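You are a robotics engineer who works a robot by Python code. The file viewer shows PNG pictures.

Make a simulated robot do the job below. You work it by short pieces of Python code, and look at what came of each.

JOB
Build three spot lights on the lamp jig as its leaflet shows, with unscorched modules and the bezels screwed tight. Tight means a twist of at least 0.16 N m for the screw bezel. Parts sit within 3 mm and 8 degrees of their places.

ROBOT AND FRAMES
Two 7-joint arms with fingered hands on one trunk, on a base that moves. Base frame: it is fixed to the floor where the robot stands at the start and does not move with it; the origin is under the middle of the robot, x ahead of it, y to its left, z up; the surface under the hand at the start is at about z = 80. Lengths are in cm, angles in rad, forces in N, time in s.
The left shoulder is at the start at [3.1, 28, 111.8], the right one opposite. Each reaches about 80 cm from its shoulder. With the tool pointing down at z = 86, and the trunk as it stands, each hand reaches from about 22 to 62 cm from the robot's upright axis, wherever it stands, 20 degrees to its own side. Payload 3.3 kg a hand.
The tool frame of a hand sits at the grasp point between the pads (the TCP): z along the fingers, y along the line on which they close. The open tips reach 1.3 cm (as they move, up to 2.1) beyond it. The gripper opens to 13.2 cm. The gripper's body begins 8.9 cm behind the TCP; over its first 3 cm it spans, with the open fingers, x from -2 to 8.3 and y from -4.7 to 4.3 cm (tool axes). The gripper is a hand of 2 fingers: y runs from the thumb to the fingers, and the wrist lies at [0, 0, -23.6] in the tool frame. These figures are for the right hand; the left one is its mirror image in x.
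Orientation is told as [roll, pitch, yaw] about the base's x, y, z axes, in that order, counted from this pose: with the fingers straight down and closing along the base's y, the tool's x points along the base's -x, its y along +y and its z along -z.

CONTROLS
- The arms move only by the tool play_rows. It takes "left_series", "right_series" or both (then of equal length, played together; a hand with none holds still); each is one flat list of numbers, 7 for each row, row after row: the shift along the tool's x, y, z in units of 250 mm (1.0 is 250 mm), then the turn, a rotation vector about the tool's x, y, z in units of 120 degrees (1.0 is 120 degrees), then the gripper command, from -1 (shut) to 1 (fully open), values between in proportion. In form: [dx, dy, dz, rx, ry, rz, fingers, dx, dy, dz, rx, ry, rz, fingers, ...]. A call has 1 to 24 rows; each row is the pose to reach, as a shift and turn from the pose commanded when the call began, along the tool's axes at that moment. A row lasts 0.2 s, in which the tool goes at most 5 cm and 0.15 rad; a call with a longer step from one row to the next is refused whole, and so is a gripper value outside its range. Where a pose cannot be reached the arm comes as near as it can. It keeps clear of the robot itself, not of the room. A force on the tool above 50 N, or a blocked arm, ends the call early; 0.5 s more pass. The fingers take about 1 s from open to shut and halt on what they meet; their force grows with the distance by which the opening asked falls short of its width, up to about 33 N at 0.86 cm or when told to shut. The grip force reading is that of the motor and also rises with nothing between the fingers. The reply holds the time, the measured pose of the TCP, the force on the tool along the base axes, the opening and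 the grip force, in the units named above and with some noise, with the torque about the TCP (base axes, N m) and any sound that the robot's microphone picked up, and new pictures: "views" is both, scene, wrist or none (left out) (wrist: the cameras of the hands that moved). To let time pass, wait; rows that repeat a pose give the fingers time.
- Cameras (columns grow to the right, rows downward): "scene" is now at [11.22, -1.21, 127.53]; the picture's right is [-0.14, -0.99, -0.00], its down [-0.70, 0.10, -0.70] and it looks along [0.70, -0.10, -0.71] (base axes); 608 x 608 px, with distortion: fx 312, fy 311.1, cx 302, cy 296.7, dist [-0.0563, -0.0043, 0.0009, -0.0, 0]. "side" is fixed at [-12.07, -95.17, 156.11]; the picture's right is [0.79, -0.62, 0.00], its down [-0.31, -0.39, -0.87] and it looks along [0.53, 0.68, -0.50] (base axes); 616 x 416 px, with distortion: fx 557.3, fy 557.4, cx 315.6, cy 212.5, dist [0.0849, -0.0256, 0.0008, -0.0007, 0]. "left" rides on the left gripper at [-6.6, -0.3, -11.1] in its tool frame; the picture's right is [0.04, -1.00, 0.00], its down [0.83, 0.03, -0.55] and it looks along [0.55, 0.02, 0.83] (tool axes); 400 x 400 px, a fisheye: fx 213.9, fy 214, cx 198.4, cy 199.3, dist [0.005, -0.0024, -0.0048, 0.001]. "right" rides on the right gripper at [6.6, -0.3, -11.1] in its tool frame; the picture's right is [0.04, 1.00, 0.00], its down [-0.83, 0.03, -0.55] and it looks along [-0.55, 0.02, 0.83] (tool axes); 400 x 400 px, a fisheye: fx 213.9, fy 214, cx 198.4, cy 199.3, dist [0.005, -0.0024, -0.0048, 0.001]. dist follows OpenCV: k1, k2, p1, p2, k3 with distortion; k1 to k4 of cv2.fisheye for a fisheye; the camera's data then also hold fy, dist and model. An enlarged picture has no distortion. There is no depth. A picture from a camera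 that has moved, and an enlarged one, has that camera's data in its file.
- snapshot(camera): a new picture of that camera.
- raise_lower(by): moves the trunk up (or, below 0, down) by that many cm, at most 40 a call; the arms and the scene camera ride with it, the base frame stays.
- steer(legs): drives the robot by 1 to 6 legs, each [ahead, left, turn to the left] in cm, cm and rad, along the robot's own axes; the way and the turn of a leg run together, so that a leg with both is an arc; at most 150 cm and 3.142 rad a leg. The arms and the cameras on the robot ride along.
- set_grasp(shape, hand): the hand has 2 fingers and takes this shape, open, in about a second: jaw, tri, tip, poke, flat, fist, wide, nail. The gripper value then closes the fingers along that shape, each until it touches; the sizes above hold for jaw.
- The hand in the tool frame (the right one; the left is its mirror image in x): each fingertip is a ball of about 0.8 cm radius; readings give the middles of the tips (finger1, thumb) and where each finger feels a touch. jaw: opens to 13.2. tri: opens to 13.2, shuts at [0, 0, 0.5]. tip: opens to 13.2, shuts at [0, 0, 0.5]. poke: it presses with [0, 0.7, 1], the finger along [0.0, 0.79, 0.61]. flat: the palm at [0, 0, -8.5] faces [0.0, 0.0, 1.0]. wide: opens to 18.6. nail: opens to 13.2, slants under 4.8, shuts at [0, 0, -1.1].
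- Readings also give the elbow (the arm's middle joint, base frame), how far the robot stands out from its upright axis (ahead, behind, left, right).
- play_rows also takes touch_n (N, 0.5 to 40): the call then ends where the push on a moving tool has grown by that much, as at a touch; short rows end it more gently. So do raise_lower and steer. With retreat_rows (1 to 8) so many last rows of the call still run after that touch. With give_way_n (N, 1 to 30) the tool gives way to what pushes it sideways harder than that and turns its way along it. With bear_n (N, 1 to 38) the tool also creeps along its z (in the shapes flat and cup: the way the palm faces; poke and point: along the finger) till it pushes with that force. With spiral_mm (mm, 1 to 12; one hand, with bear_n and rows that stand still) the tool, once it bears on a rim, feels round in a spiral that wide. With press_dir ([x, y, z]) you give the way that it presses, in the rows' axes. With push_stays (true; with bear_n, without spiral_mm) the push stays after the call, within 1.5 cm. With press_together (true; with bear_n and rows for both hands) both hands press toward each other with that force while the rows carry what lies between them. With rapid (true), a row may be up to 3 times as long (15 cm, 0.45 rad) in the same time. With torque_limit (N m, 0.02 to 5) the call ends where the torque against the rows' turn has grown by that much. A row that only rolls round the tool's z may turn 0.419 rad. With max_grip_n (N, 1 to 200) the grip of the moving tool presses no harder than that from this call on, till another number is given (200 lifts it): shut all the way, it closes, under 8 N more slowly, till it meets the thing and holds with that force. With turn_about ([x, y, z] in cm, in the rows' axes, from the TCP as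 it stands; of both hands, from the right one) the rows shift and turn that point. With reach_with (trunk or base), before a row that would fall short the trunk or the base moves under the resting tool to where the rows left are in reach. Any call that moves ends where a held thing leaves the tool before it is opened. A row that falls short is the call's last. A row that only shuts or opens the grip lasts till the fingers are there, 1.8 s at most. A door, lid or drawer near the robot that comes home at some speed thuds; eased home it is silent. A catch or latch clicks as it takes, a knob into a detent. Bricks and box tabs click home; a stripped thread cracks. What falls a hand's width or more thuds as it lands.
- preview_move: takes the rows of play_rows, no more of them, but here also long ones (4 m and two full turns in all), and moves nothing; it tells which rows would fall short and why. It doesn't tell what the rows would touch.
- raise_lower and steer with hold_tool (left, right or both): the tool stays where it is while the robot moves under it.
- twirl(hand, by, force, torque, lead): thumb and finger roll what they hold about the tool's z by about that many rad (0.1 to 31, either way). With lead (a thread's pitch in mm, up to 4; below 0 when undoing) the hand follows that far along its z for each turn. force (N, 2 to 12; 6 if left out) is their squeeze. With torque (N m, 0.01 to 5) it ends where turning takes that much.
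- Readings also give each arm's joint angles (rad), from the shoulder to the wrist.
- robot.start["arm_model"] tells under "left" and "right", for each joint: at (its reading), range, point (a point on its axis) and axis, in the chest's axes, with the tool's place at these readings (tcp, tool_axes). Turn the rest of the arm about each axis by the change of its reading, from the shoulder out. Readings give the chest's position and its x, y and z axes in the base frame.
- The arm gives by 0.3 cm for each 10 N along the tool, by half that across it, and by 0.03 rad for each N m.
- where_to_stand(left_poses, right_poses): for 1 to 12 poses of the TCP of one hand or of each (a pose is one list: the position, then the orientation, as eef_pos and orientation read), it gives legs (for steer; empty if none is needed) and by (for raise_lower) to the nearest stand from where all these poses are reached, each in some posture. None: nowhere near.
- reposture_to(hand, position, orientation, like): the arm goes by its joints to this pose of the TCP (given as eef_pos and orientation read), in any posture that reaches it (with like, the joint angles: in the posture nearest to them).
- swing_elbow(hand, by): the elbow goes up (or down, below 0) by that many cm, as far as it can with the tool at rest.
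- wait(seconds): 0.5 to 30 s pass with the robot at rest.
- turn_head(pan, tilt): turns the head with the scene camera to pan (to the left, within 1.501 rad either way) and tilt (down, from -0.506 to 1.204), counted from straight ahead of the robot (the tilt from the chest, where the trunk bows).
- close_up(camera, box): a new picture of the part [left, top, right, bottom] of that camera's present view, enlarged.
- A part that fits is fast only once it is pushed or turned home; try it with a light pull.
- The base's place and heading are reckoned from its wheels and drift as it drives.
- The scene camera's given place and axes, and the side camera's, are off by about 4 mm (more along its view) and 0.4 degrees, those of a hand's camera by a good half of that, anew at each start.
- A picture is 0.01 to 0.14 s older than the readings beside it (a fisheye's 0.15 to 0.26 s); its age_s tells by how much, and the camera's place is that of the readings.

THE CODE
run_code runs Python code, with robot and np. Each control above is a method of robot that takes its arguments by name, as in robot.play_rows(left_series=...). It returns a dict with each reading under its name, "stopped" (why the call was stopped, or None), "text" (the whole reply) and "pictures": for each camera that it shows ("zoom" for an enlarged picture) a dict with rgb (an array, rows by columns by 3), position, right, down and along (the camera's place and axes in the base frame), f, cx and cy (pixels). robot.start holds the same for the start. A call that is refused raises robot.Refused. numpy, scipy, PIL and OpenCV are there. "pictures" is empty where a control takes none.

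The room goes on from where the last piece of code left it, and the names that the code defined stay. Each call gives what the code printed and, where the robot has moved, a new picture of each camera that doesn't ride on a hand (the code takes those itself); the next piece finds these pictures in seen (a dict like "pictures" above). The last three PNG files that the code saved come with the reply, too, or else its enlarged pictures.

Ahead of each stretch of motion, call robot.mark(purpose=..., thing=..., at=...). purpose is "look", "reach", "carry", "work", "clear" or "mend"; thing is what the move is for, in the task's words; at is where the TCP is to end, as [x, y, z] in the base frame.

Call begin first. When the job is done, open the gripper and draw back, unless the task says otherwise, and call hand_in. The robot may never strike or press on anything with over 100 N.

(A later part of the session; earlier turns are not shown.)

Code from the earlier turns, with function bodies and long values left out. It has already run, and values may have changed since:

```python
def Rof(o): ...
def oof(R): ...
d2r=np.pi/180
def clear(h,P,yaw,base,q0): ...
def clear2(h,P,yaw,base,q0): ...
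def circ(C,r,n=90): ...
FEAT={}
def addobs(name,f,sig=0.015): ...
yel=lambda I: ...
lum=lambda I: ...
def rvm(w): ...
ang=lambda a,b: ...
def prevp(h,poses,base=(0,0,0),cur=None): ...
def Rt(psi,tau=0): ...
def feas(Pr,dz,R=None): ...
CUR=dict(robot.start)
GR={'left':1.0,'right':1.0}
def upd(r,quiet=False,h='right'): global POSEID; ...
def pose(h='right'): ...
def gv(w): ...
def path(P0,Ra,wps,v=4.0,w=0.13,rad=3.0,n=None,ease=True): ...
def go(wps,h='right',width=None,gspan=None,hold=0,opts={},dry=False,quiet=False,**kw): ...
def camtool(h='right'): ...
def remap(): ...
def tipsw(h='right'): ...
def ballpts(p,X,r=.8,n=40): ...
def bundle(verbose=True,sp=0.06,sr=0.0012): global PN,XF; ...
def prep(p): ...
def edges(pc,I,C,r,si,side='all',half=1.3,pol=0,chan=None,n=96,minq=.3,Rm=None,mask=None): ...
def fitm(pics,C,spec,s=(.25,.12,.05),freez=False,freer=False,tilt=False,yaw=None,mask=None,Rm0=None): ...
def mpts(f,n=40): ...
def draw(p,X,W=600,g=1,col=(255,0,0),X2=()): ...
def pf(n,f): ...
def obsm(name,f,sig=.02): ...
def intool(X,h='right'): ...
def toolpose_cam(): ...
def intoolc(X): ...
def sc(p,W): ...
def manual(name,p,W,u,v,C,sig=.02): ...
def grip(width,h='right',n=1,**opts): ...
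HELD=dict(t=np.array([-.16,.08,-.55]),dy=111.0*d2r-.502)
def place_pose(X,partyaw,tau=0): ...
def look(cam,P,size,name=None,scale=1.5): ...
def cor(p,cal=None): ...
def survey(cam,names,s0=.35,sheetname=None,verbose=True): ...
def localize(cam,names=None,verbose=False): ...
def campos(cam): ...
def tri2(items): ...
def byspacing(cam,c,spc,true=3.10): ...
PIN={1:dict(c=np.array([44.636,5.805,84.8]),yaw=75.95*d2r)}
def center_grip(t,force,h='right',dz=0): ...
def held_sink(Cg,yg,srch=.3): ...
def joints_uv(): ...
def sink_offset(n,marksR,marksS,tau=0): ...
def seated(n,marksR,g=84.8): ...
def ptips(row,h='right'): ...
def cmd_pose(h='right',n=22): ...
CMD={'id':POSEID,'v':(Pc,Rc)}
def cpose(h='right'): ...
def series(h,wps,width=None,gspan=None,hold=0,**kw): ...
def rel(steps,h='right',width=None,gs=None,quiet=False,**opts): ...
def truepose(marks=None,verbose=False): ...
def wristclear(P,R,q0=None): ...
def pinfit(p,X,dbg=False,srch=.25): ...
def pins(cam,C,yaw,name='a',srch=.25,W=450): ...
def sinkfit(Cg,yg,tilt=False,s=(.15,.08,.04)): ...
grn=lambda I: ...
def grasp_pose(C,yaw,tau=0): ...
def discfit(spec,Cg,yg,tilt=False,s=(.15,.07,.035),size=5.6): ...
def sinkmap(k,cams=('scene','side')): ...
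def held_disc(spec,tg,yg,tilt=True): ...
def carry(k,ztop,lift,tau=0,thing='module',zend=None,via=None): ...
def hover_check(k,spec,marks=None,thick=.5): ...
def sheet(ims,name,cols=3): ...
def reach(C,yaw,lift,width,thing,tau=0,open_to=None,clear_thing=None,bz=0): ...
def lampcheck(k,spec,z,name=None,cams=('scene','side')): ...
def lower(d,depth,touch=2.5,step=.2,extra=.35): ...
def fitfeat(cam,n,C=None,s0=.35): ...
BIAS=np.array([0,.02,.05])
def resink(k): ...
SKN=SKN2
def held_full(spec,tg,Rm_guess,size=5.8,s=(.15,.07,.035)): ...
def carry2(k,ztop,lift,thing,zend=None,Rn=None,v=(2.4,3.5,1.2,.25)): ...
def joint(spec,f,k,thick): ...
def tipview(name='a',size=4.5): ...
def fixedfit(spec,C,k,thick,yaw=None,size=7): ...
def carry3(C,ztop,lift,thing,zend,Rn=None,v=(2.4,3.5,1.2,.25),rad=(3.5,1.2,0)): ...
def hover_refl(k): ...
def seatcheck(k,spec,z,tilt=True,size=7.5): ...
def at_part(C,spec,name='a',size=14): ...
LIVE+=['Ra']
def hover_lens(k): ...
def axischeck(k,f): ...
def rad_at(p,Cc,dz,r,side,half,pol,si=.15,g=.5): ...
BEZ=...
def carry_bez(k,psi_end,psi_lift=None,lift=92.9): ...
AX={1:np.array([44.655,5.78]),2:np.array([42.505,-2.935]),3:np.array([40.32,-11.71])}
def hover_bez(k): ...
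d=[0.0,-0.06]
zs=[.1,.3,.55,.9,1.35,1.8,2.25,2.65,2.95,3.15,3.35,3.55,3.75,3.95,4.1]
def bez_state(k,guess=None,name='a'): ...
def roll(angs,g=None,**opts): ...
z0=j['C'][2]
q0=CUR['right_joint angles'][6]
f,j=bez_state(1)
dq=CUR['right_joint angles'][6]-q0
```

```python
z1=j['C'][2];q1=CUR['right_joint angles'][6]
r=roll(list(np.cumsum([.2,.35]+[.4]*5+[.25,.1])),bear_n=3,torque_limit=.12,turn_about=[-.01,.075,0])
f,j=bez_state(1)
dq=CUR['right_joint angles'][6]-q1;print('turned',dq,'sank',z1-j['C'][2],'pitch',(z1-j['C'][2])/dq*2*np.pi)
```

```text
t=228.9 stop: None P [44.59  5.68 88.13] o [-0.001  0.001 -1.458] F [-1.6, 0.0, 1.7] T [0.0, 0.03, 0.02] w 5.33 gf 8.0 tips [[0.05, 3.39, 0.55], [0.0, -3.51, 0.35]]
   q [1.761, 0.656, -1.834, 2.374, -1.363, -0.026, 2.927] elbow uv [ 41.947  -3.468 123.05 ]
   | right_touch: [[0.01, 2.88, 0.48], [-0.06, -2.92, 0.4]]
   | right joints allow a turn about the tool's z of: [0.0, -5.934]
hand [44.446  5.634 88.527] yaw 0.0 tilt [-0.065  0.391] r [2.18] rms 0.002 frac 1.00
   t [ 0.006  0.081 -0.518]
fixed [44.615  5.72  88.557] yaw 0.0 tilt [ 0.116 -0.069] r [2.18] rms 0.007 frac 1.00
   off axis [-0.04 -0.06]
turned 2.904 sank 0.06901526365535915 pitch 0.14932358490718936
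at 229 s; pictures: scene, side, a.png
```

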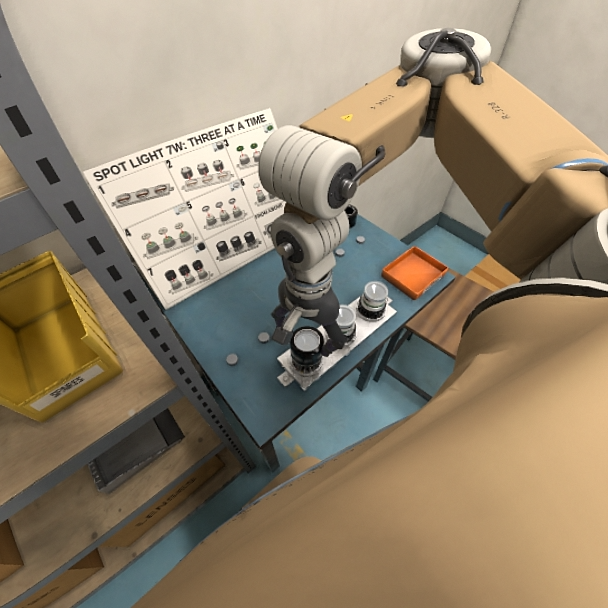

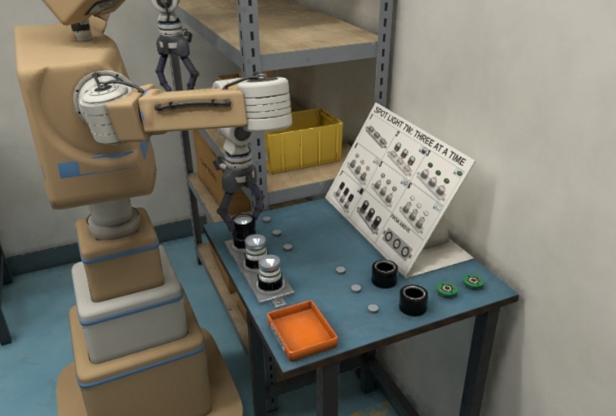

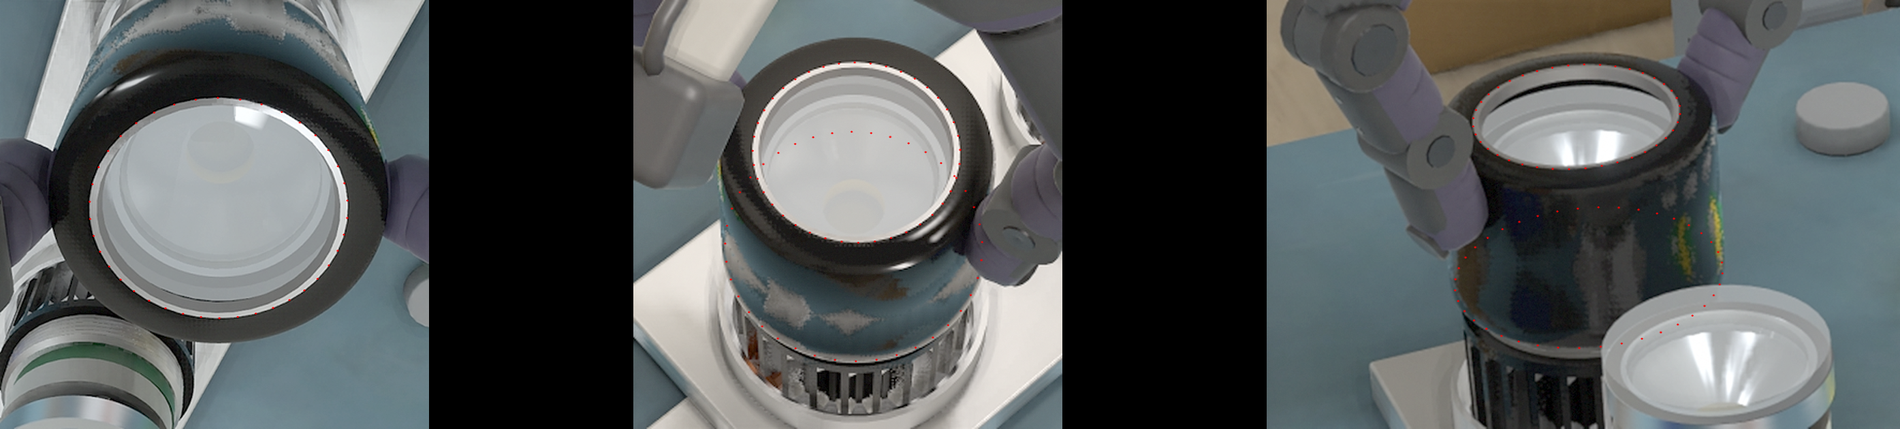

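```python
def prof(total,vmax=.41):
    n=int(np.ceil((abs(total)-.6)/vmax));mid=(abs(total)-.6)/n
    return list(np.sign(total)*np.cumsum([.2]+[mid]*n+[.27,.13]))
def rewind(total,open_w=6.6,force=5,dz=0.0,dxy=(0,0)):
    P,R=cpose();s=R.T@np.array([dxy[0],dxy[1],dz])/25
    an=[0]+prof(-total);an+=[an[-1]];gs=[gv(open_w)]*(len(an)-1)+[-1.]
    rows=[]
    for a,gg in zip(an,gs): rows+=[*map(float,s),0,0,float(a)/(2*np.pi/3),float(gg)]
    t=robot.preview_move(right_series=rows)['text'];assert t.startswith('every'),t
    CMD.pop('exp',None);r=robot.play_rows(right_series=rows,max_grip_n=force);GR['right']=-1.;return upd(r)
P,R=cpose();print(P,AX[1]-P[:2])
rewind(5.75,dz=.12,dxy=np.clip(AX[1]-[.02,.02]-P[:2],-.1,.1))
HELD['t'][2]=-.4
f,j=bez_state(1)
```

```text
[44.56   5.711 87.924] [0.095 0.069]
t=233.6 stop: None P [44.61  5.7  88.1 ] o [-0.003 -0.001 -1.984] F [0.7, -0.2, 1.0] T [-0.01, -0.01, 0.0] w 5.53 gf 5.3 tips [[0.0, 3.61, 0.51], [-0.03, -3.66, 0.6]]
   q [1.888, 0.613, -2.014, 2.374, -1.211, -0.024, -2.824] elbow uv [ 41.837  -2.703 126.08 ]
   | right_touch: [[0.14, 3.07, 0.51], [-0.13, -3.0, 0.42]]
   | right joints allow a turn about the tool's z of: [5.76, -0.175]
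hand [44.518  5.736 88.593] yaw 0.0 tilt [-0.036 -0.004] r [2.18] rms 0.002 frac 1.00
   t [-0.013  0.099 -0.444]
fixed [44.638  5.778 88.551] yaw 0.0 tilt [ 0.201 -0.168] r [2.18] rms 0.007 frac 0.87
   off axis [-0.017 -0.002]
at 234 s; pictures: scene, side, a.png
```

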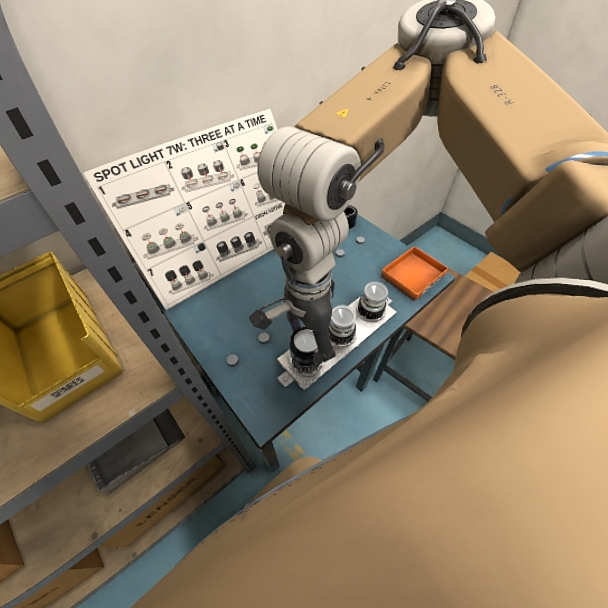

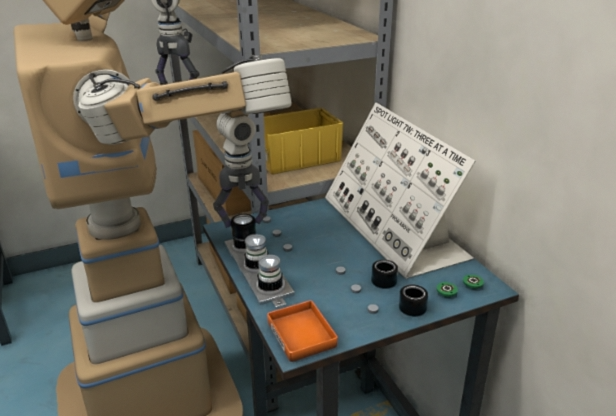

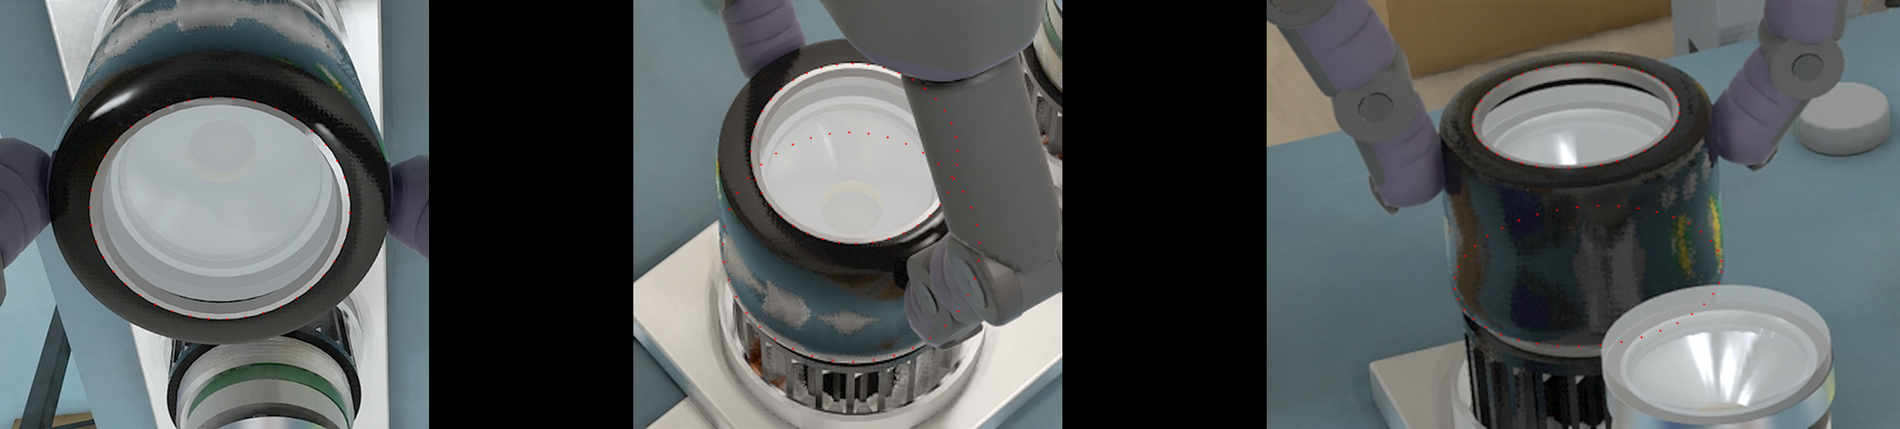

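```python
def stroke(k,total,tl=.1,vmax=.41,bear=2.5):
    global f,j
    z1=j['C'][2];q1=CUR['right_joint angles'][6]
    r=roll(prof(total,vmax),bear_n=bear,torque_limit=tl,turn_about=[0,.075,0])
    f,j=bez_state(k)
    dq=CUR['right_joint angles'][6]-q1;print('turned',dq,'sank',z1-j['C'][2],'pitch',(z1-j['C'][2])/dq*2*np.pi);return r
r=stroke(1,5.7)
```

```text
t=237.3 stop: None P [44.51  5.76 87.81] o [ 0.     0.003 -1.406] F [0.0, 1.4, 1.4] T [-0.02, 0.0, 0.03] w 5.43 gf 5.2 tips [[0.03, 3.55, 0.49], [-0.06, -3.57, 0.47]]
   q [1.717, 0.663, -1.791, 2.374, -1.398, -0.04, 2.875] elbow uv [ 41.914  -3.887 122.09 ]
   | right_touch: [[0.08, 2.93, 0.53], [-0.13, -2.87, 0.43]]
   | right joints allow a turn about the tool's z of: [0.0, -5.76]
hand [44.485  5.793 88.445] yaw 0.0 tilt [0.396 0.201] r [2.18] rms 0.002 frac 1.00
   t [-0.024  0.066 -0.49 ]
fixed [44.636  5.736 88.435] yaw 0.0 tilt [ 0.4   -0.042] r [2.18] rms 0.007 frac 0.98
   off axis [-0.019 -0.044]
turned 5.699 sank 0.11681470213012801 pitch 0.12878898404747857
at 237 s; pictures: scene, side, a.png
```

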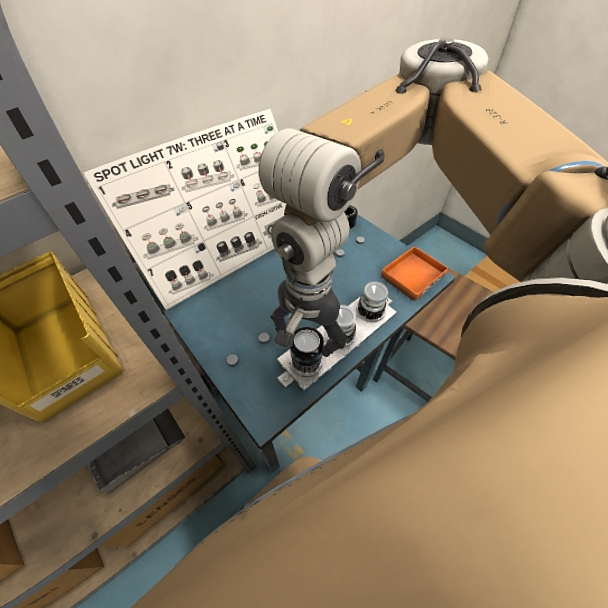

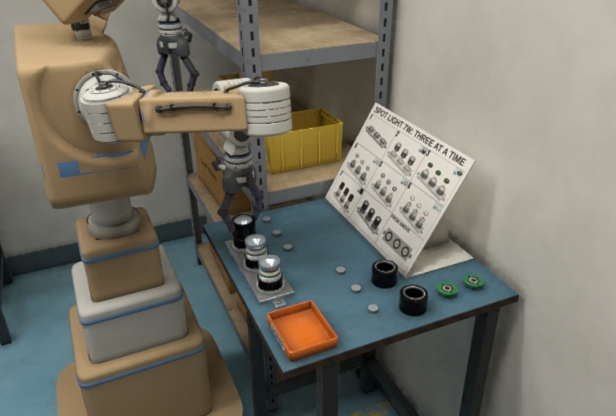

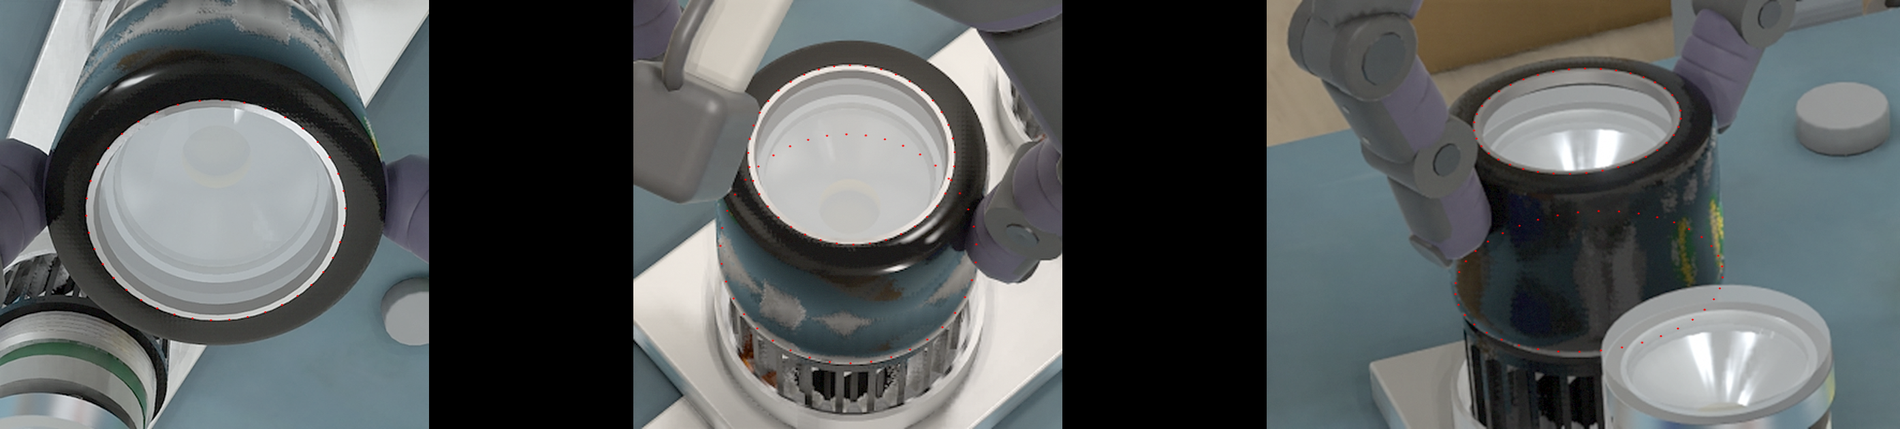

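```python
P,R=cpose();print(P,AX[1]-P[:2])
rewind(5.75,dz=.05,dxy=np.clip(AX[1]-[.02,.02]-P[:2],-.1,.1))
r=stroke(1,5.75,vmax=.3)
```

```text
[44.613  5.71  87.902] [0.042 0.07 ]
t=242.9 stop: None P [44.65  5.77 88.03] o [-0.004 -0.001 -1.937] F [-0.4, 0.0, -0.6] T [0.01, -0.01, -0.01] w 5.33 gf 4.8 tips [[0.03, 3.55, 0.49], [-0.01, -3.5, 0.53]]
   q [1.902, 0.606, -2.032, 2.374, -1.196, -0.021, -2.868] elbow uv [ 42.13   -2.551 126.15 ]
   | right_touch: [[-0.05, 2.9, 0.42], [-0.01, -2.88, 0.52]]
   | right joints allow a turn about the tool's z of: [5.76, 0.0]
t=247.6 stop: None P [44.63  5.79 87.8 ] o [-0.004  0.002 -1.404] F [-1.6, -0.3, 1.3] T [0.01, 0.05, 0.05] w 5.33 gf 5.1 tips [[0.03, 3.55, 0.49], [-0.01, -3.5, 0.53]]
   q [1.73, 0.66, -1.805, 2.368, -1.388, -0.033, 2.869] elbow uv [ 41.682  -3.819 122.35 ]
   | right_touch: [[0.06, 2.87, 0.51], [-0.03, -2.85, 0.57]]
   | right joints allow a turn about the tool's z of: [0.0, -5.76]
hand [44.543  5.767 88.335] yaw 0.0 tilt [0.533 0.426] r [2.18] rms 0.002 frac 1.00
   t [-0.074  0.074 -0.56 ]
fixed [44.676  5.713 88.313] yaw 0.0 tilt [0.599 0.324] r [2.18] rms 0.007 frac 0.99
   off axis [ 0.021 -0.067]
turned 5.737 sank 0.12167624635726781 pitch 0.13326031084970347
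at 248 s; pictures: scene, side, a.png
```

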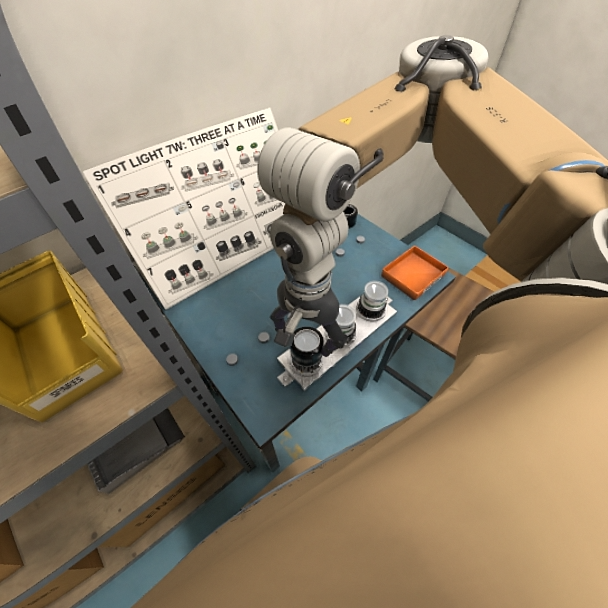

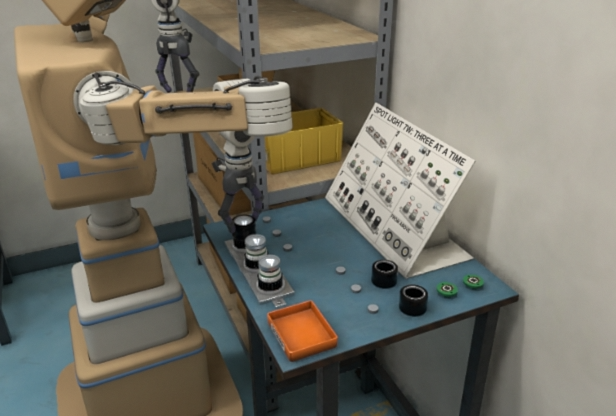

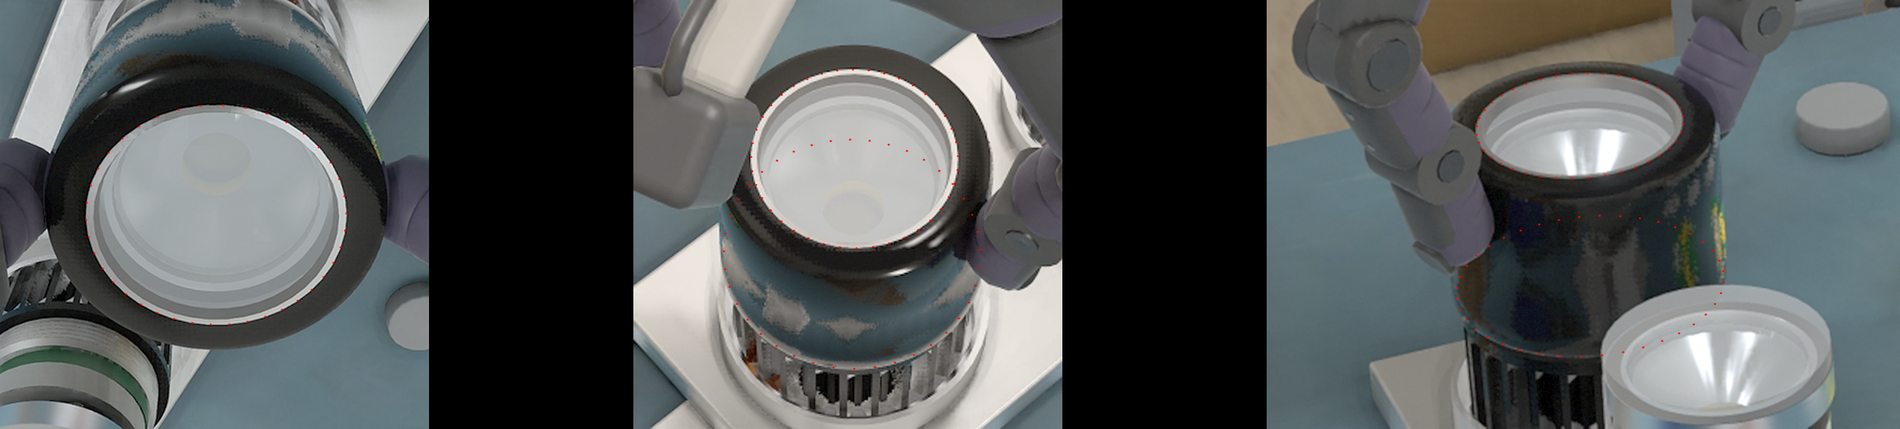

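```python
P,R=cpose();print(P,AX[1]-P[:2])
rewind(4.6,force=8,dz=.1,dxy=np.clip(AX[1]-[.02,.02]-P[:2],-.1,.1))
r=stroke(1,4.4,vmax=.2)
```

```text
[44.615  5.702 87.696] [0.04  0.078]
t=252.0 stop: None P [44.65  5.79 87.85] o [-0.003  0.001 -3.085] F [-0.1, -0.4, 0.1] T [0.01, -0.01, -0.02] w 5.39 gf 8.2 tips [[0.03, 3.55, 0.49], [0.02, -3.43, 0.4]]
   q [1.895, 0.611, -2.037, 2.374, -1.192, -0.035, -1.728] elbow uv [ 41.862  -2.851 126.27 ]
   | right_touch: [[-0.07, 3.01, 0.45], [0.09, -2.95, 0.42]]
   | right joints allow a turn about the tool's z of: [4.712, -1.222]
t=254.5 stop: stopped in row 11 (right hand): the torque grew by the amount asked; the commanded pose is now the measured one P [44.7   5.66 87.66] o [ 0.002 -0.004  1.463] F [0.4, -0.2, -0.3] T [-0.01, -0.02, -0.21] w 5.46 gf 7.9 tips [[-0.02, 3.58, 0.46], [0.02, -3.43, 0.4]]
   q [1.833, 0.635, -1.955, 2.367, -1.264, -0.038, -0.002] elbow uv [ 41.861  -3.365 124.71 ]
   | right_touch: [[-0.02, 3.06, 0.43], [-0.13, -2.88, 0.46]]
   | right joints allow a turn about the tool's z of: [2.967, -2.967]
   | stopped in row 11 (right hand): the torque grew by the amount asked; the commanded pose is now the measured one
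hand [44.629  5.798 88.267] yaw 0.0 tilt [0.143 0.336] r [2.18] rms 0.002 frac 1.00
   t [-0.075  0.114 -0.561]
fixed [44.635  5.719 88.256] yaw 0.0 tilt [0.238 0.111] r [2.18] rms 0.008 frac 1.00
   off axis [-0.02  -0.061]
turned 1.726 sank 0.05647231956456267 pitch 0.20557708490753793
at 254 s; pictures: scene, side, a.png
```

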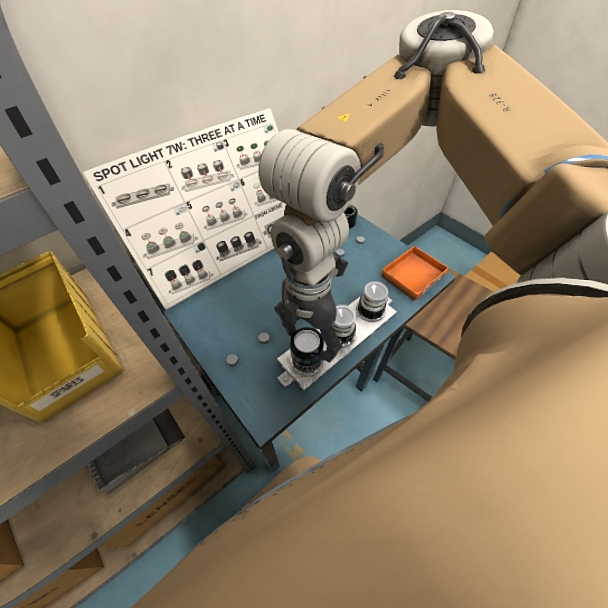

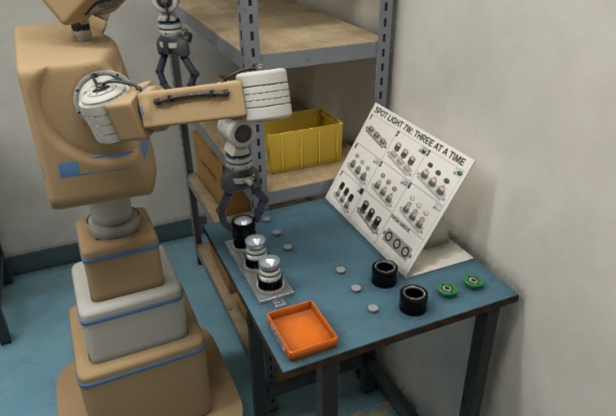

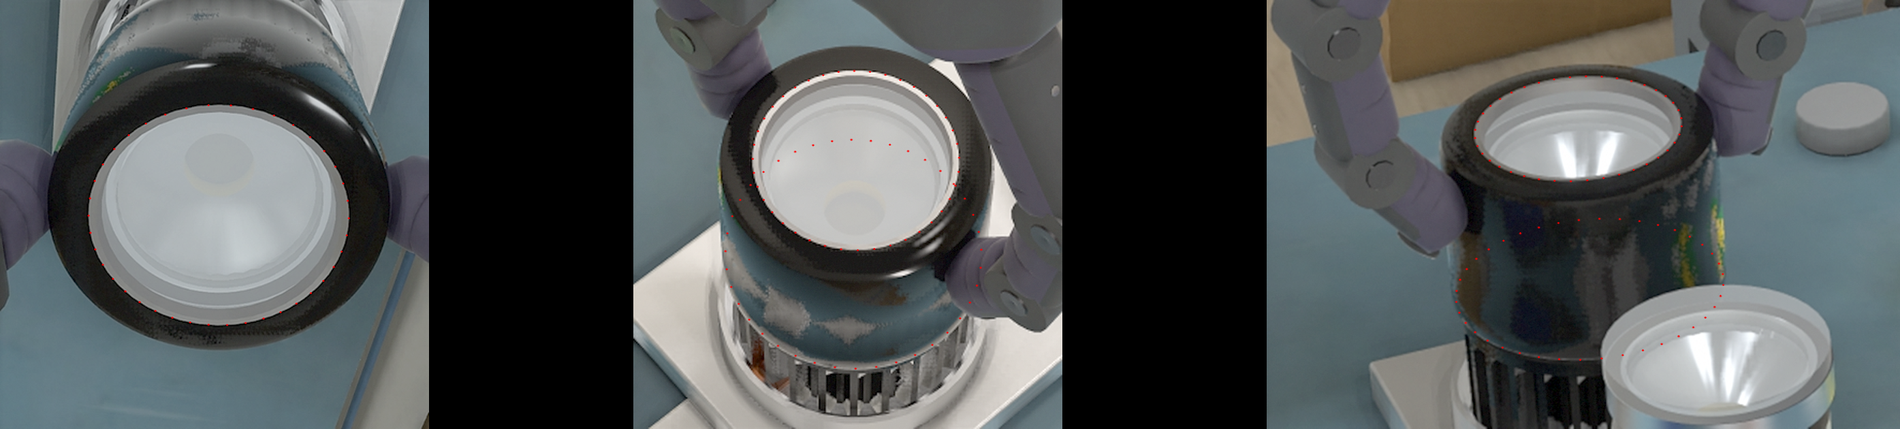

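```python
print(CUR['text'][-700:])
def nudge(a,n=2,hold=0):
    rows=[]
    for x in list(np.linspace(0,a,n+1)[1:])+[a]*hold: rows+=[0,0,0,0,0,float(x)/(2*np.pi/3),-1.]
    CMD.pop('exp',None);r=robot.play_rows(right_series=rows);upd(r,quiet=True)
    print('t %.1f q7 %.3f yaw %.3f T'%(CUR['clock'],CUR['right_joint angles'][6],CUR['right_orientation'][2]),CUR['right_torque'],'F',CUR['right_force'],'touch',r.get('right_touch'),[l for l in r['text'].split('\n') if 'sound' in l or 'heard' in l or 'crack' in l]);return r
r=nudge(.05)
```

```text
pe: jaw
right_fingertips: [[-0.02, 3.58, 0.46], [0.02, -3.43, 0.4]]
right_touch: [[-0.02, 3.06, 0.43], [-0.13, -2.88, 0.46]]
right_joint angles: [1.833, 0.635, -1.955, 2.367, -1.264, -0.038, -0.002]
right_elbow: [39.94, -12.98, 124.71]
right joints allow a turn about the tool's z of: [2.967, -2.967]
trunk travel left (down, up): [-47.9, 28.2]
robot x, y, heading: [23.59, 34.95, -0.23]
stands out: [34.6, 30.1, 46.4, 50.1]
chest position: [24.27, 35.15, 119.75]
chest axes: [[0.9736, -0.2266, -0.0277], [0.2267, 0.974, 0.0002], [0.0269, -0.0065, 0.9996]]
head pan, tilt: [-0.721, 0.902]
stopped in row 11 (right hand): the torque grew by the amount asked; the commanded pose is now the measured one
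t 255.2 q7 0.040 yaw 1.417 T [-0.01, -0.03, 0.04] F [-0.3, 0.5, -0.2] touch [[0.15, 3.06, 0.49], [-0.14, -2.75, 0.43]] []
at 255 s; pictures: scene, side
```

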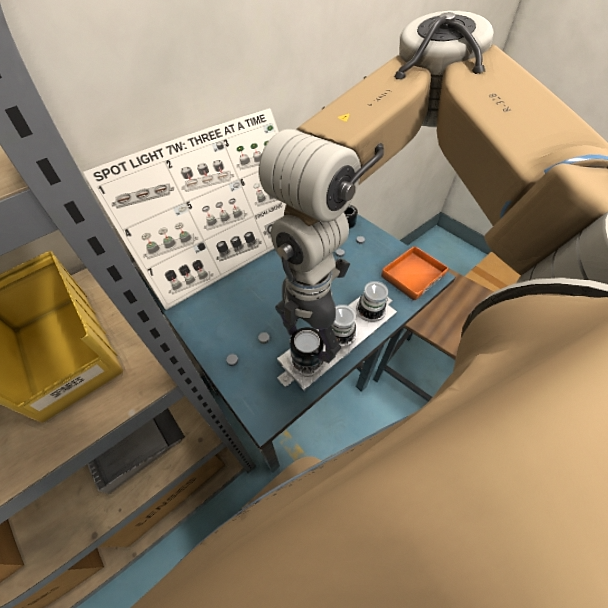

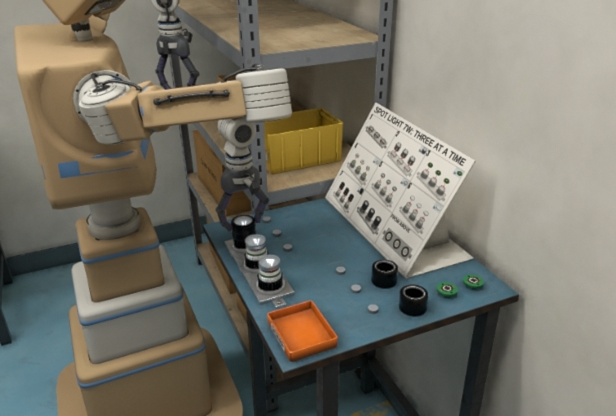

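```python
for i in range(6):
    r=nudge(.05 if CUR['right_torque'][2]<.1 else .025)
    if CUR['right_torque'][2]>=.21: break
```

```text
t 255.8 q7 0.084 yaw 1.375 T [0.0, -0.02, 0.03] F [-1.3, -0.4, 1.2] touch [[0.14, 3.02, 0.51], [-0.08, -2.77, 0.41]] []
t 256.6 q7 0.129 yaw 1.324 T [-0.02, -0.01, 0.13] F [-0.7, 2.2, 0.7] touch [[0.01, 3.01, 0.44], [-0.06, -2.79, 0.44]] []
t 257.3 q7 0.164 yaw 1.302 T [-0.02, 0.0, 0.24] F [0.2, 0.8, 2.2] touch [[-0.06, 2.98, 0.47], [-0.04, -2.76, 0.47]] []
at 257 s; pictures: scene, side
```

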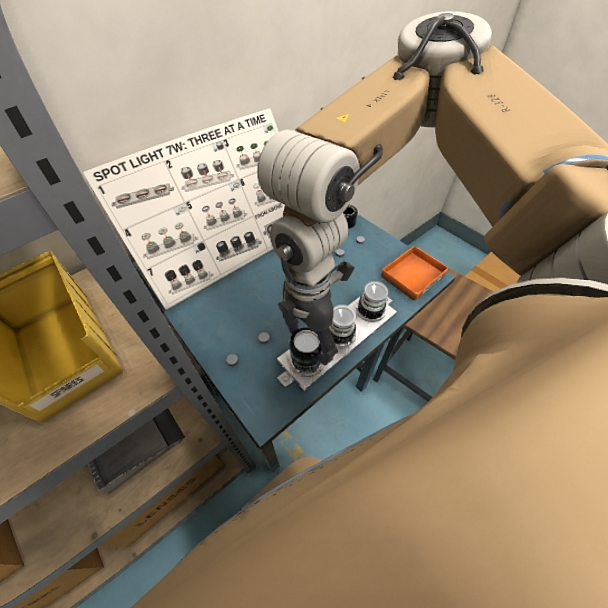

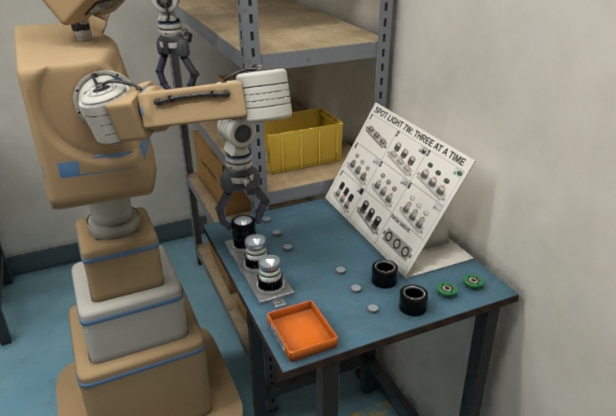

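```python
s=robot.snapshot(camera='side');print([k for k in s.keys()]);print(s['text'][:400])
HELD['t'][2]=-.55
f,j=bez_state(1)
# reach previews for the far bezels from this stand, upright and leaning
P,R=cpose()
for n in('B2','B3'):
    C=FEAT[n];sh=np.array([19.4,7.4]);a=np.arctan2(*(C[:2]-sh)[::-1])
    for tau in(0,-8,-14,-20,-26):
        Pg,Rg=grasp_pose(C-[0,0,.85],a,tau*d2r)
        print(n,'%.0f'%np.degrees(a),tau,prevp('right',[(P+[0,0,3.5],R),(np.r_[Pg[:2],91],Rg),(Pg,Rg),(np.r_[Pg[:2],93],Rg)],cur=CUR)[:150])
```

```text
['stopped', 'text', 'taken', 'pictures']
taken
hand [44.652  5.776 88.215] yaw 0.0 tilt [0.063 0.236] r [2.18] rms 0.002 frac 1.00
   t [-0.069  0.131 -0.566]
fixed [44.654  5.782 88.252] yaw 0.0 tilt [0.291 0.064] r [2.18] rms 0.007 frac 0.96
   off axis [-0.001  0.002]
B2 -37 0 right hand would fall short: row 2, 3, 4 (row 2: joint 3 at its end (1 is at the shoulder); short by 1.9 cm and 0.105 rad; another posture of the arm 
B2 -37 -8 every row is in reach
B2 -37 -14 every row is in reach
B2 -37 -20 every row is in reach
B2 -37 -26 every row is in reach
B3 -46 0 right hand would fall short: row 2, 3, 4 (row 2: joint 3 at its end (1 is at the shoulder); short by 8.3 cm and 0.384 rad; no clear posture reaches th
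B3 -46 -8 right hand would fall short: row 2, 3, 4 (row 2: joint 3 at its end (1 is at the shoulder); short by 3.6 cm and 0.175 rad; another posture of the arm 
B3 -46 -14 every row is in reach
B3 -46 -20 every row is in reach
B3 -46 -26 every row is in reach
at 257 s; pictures: scene, side, a.png
```

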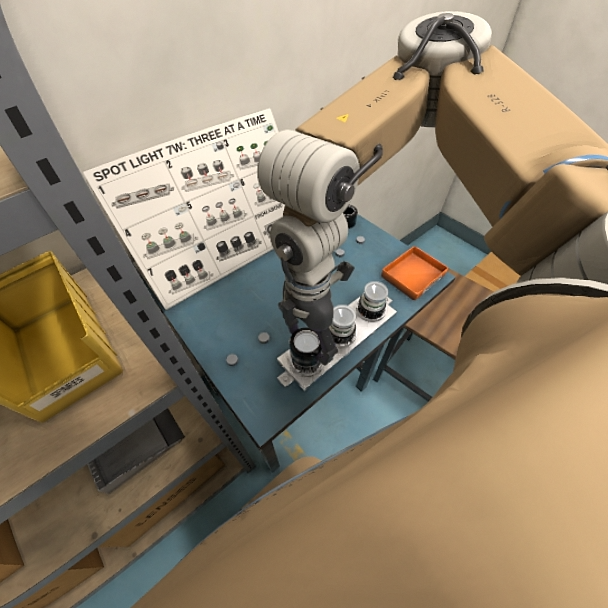

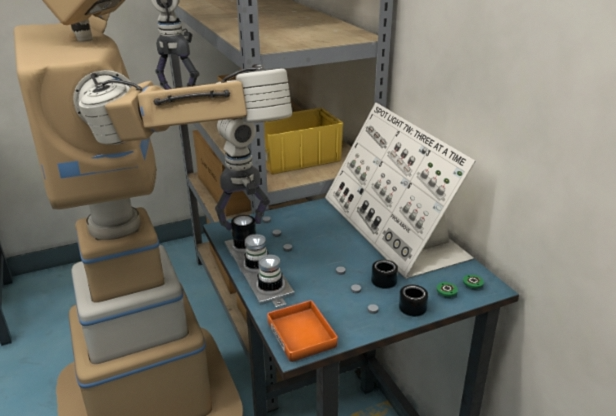

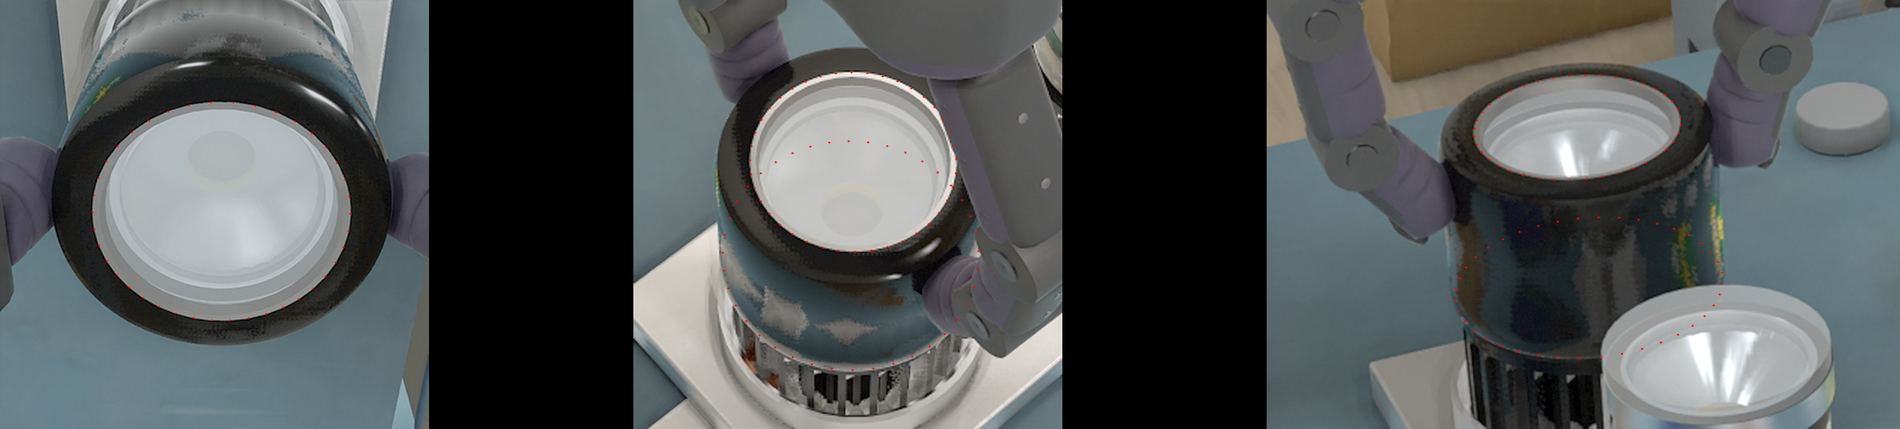

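```python
FEAT['Ba']=j['C'].copy();LIVE.append('Ba')
P,R=cpose();C=FEAT['B2'].copy()
Pg,Rg=grasp_pose(C-[0,0,.85],-37*d2r,-12*d2r)
Rm_=Rof([0,-11*d2r,-30*d2r]);R1_=Rof([0,0,oof(R)[2]-.05])
robot.mark(purpose='clear',thing='bezel',at=[float(P[0]),float(P[1]),91.0])
grip(6.7)
robot.mark(purpose='reach',thing='bezel',at=[float(x) for x in Pg])
go([(np.r_[P[:2],91.2],R1_),(np.r_[Pg[:2]+[-.3,.2],90.0],Rm_),(Pg+[0,0,1.3],Rg),(Pg,Rg)],v=[1.6,3.6,2,.45],w=.145,rad=[1.2,3.5,0],width=6.9,gspan=(1,1.5))
def at_bez(C):
    tp=truepose(LIVE);Ptr,Rtr=tp if tp is not None else toolpose_cam()
    f=fitm([look('right',C,7)],C,BEZ[:1],s=(.25,.1,.04),freez=True);pf('ring',f);Pc,Rc=cpose()
    mid=lambda P_,R_,C_:R_.T@(C_-[0,0,.85]-P_)-[0,0,.5]
    print('grip point off tips: seen',mid(Ptr,Rtr,f['C']),'by cmd',mid(Pc+BIAS,Rc,C))
    tw=np.array(CUR['right_fingertips'])@Rtr.T+Ptr
    return Rtr.T@(f['C']-Ptr),[draw(f['pics'][0],mpts(f),630,.6),draw(look('side',C,16),mpts(f),630,.7,X2=tw),draw(look('scene',C,16),mpts(f),630,.7,X2=tw)]
t,ims=at_bez(C)
ps=[look(c,np.r_[AX[1],86.5],9) for c in('scene','side')];q=fitm(ps,FEAT['Ba'],BEZ[:1],s=(.15,.05),freez=True,tilt=True);pf('bezel1',q);FEAT['Ba']=q['C'].copy()
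sheet(ims+[draw(p,mpts(q),630,.7) for p in ps],'a',3)
```

```text
t=258.3 stop: None P [44.61  5.73 87.75] o [ 0.001 -0.002  1.292] F [0.1, 0.1, 0.5] T [-0.03, -0.03, 0.01] w 6.66 gf 0.0 tips [[0.04, 4.09, 0.49], [-0.08, -4.16, 0.4]]
   q [1.827, 0.634, -1.948, 2.367, -1.271, -0.037, 0.171] elbow uv [ 41.97   -2.959 124.6  ]
   | left_mean force: [-0.46, 0.04, -0.1]
   | right_mean force: [-0.03, 0.12, 0.44]
   | right joints allow a turn about the tool's z of: [2.793, -3.142]
t=263.6 stop: None P [ 62.15 -24.97  83.68] o [ 0.005 -0.21  -0.649] F [0.7, 0.6, -0.1] T [-0.04, 0.01, 0.01] w 6.81 gf 0.1 tips [[-0.07, 4.21, 0.48], [-0.04, -4.26, 0.42]]
   q [1.656, 0.752, -2.063, 0.949, -1.045, 0.161, 0.698] elbow uv [ 40.51   -6.062 119.57 ]
   | right joints allow a turn about the tool's z of: [2.793, -3.84]
right marks ['B2'] shift [-0.074  0.072 -0.101] sd [0.017 0.018 0.15 ] res 0.001
   cmd [ 62.08  -24.861  83.741] [ 0.001 -0.21  -0.645] minus planned [-0.005  0.013 -0.001] [ 0.001 -0.001  0.001] | read-cmd [ 0.07  -0.109 -0.061] fit 0.064
   true [ 62.061 -24.974  83.728] true-cmd [-0.02  -0.112 -0.013] rot [-0.002 -0.005  0.   ]
ring [ 62.106 -24.872  84.234] yaw 0.0 tilt [0. 0.] r [2.18] rms 0.003 frac 1.00
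grip point off tips: seen [ 0.098  0.107 -0.169] by cmd [-0.012 -0.008  0.001]
bezel1 [44.619  5.794 88.245] yaw 0.0 tilt [ 0.193 -0.21 ] r [2.18] rms 0.005 frac 0.99
at 264 s; pictures: scene, side, a.png
```

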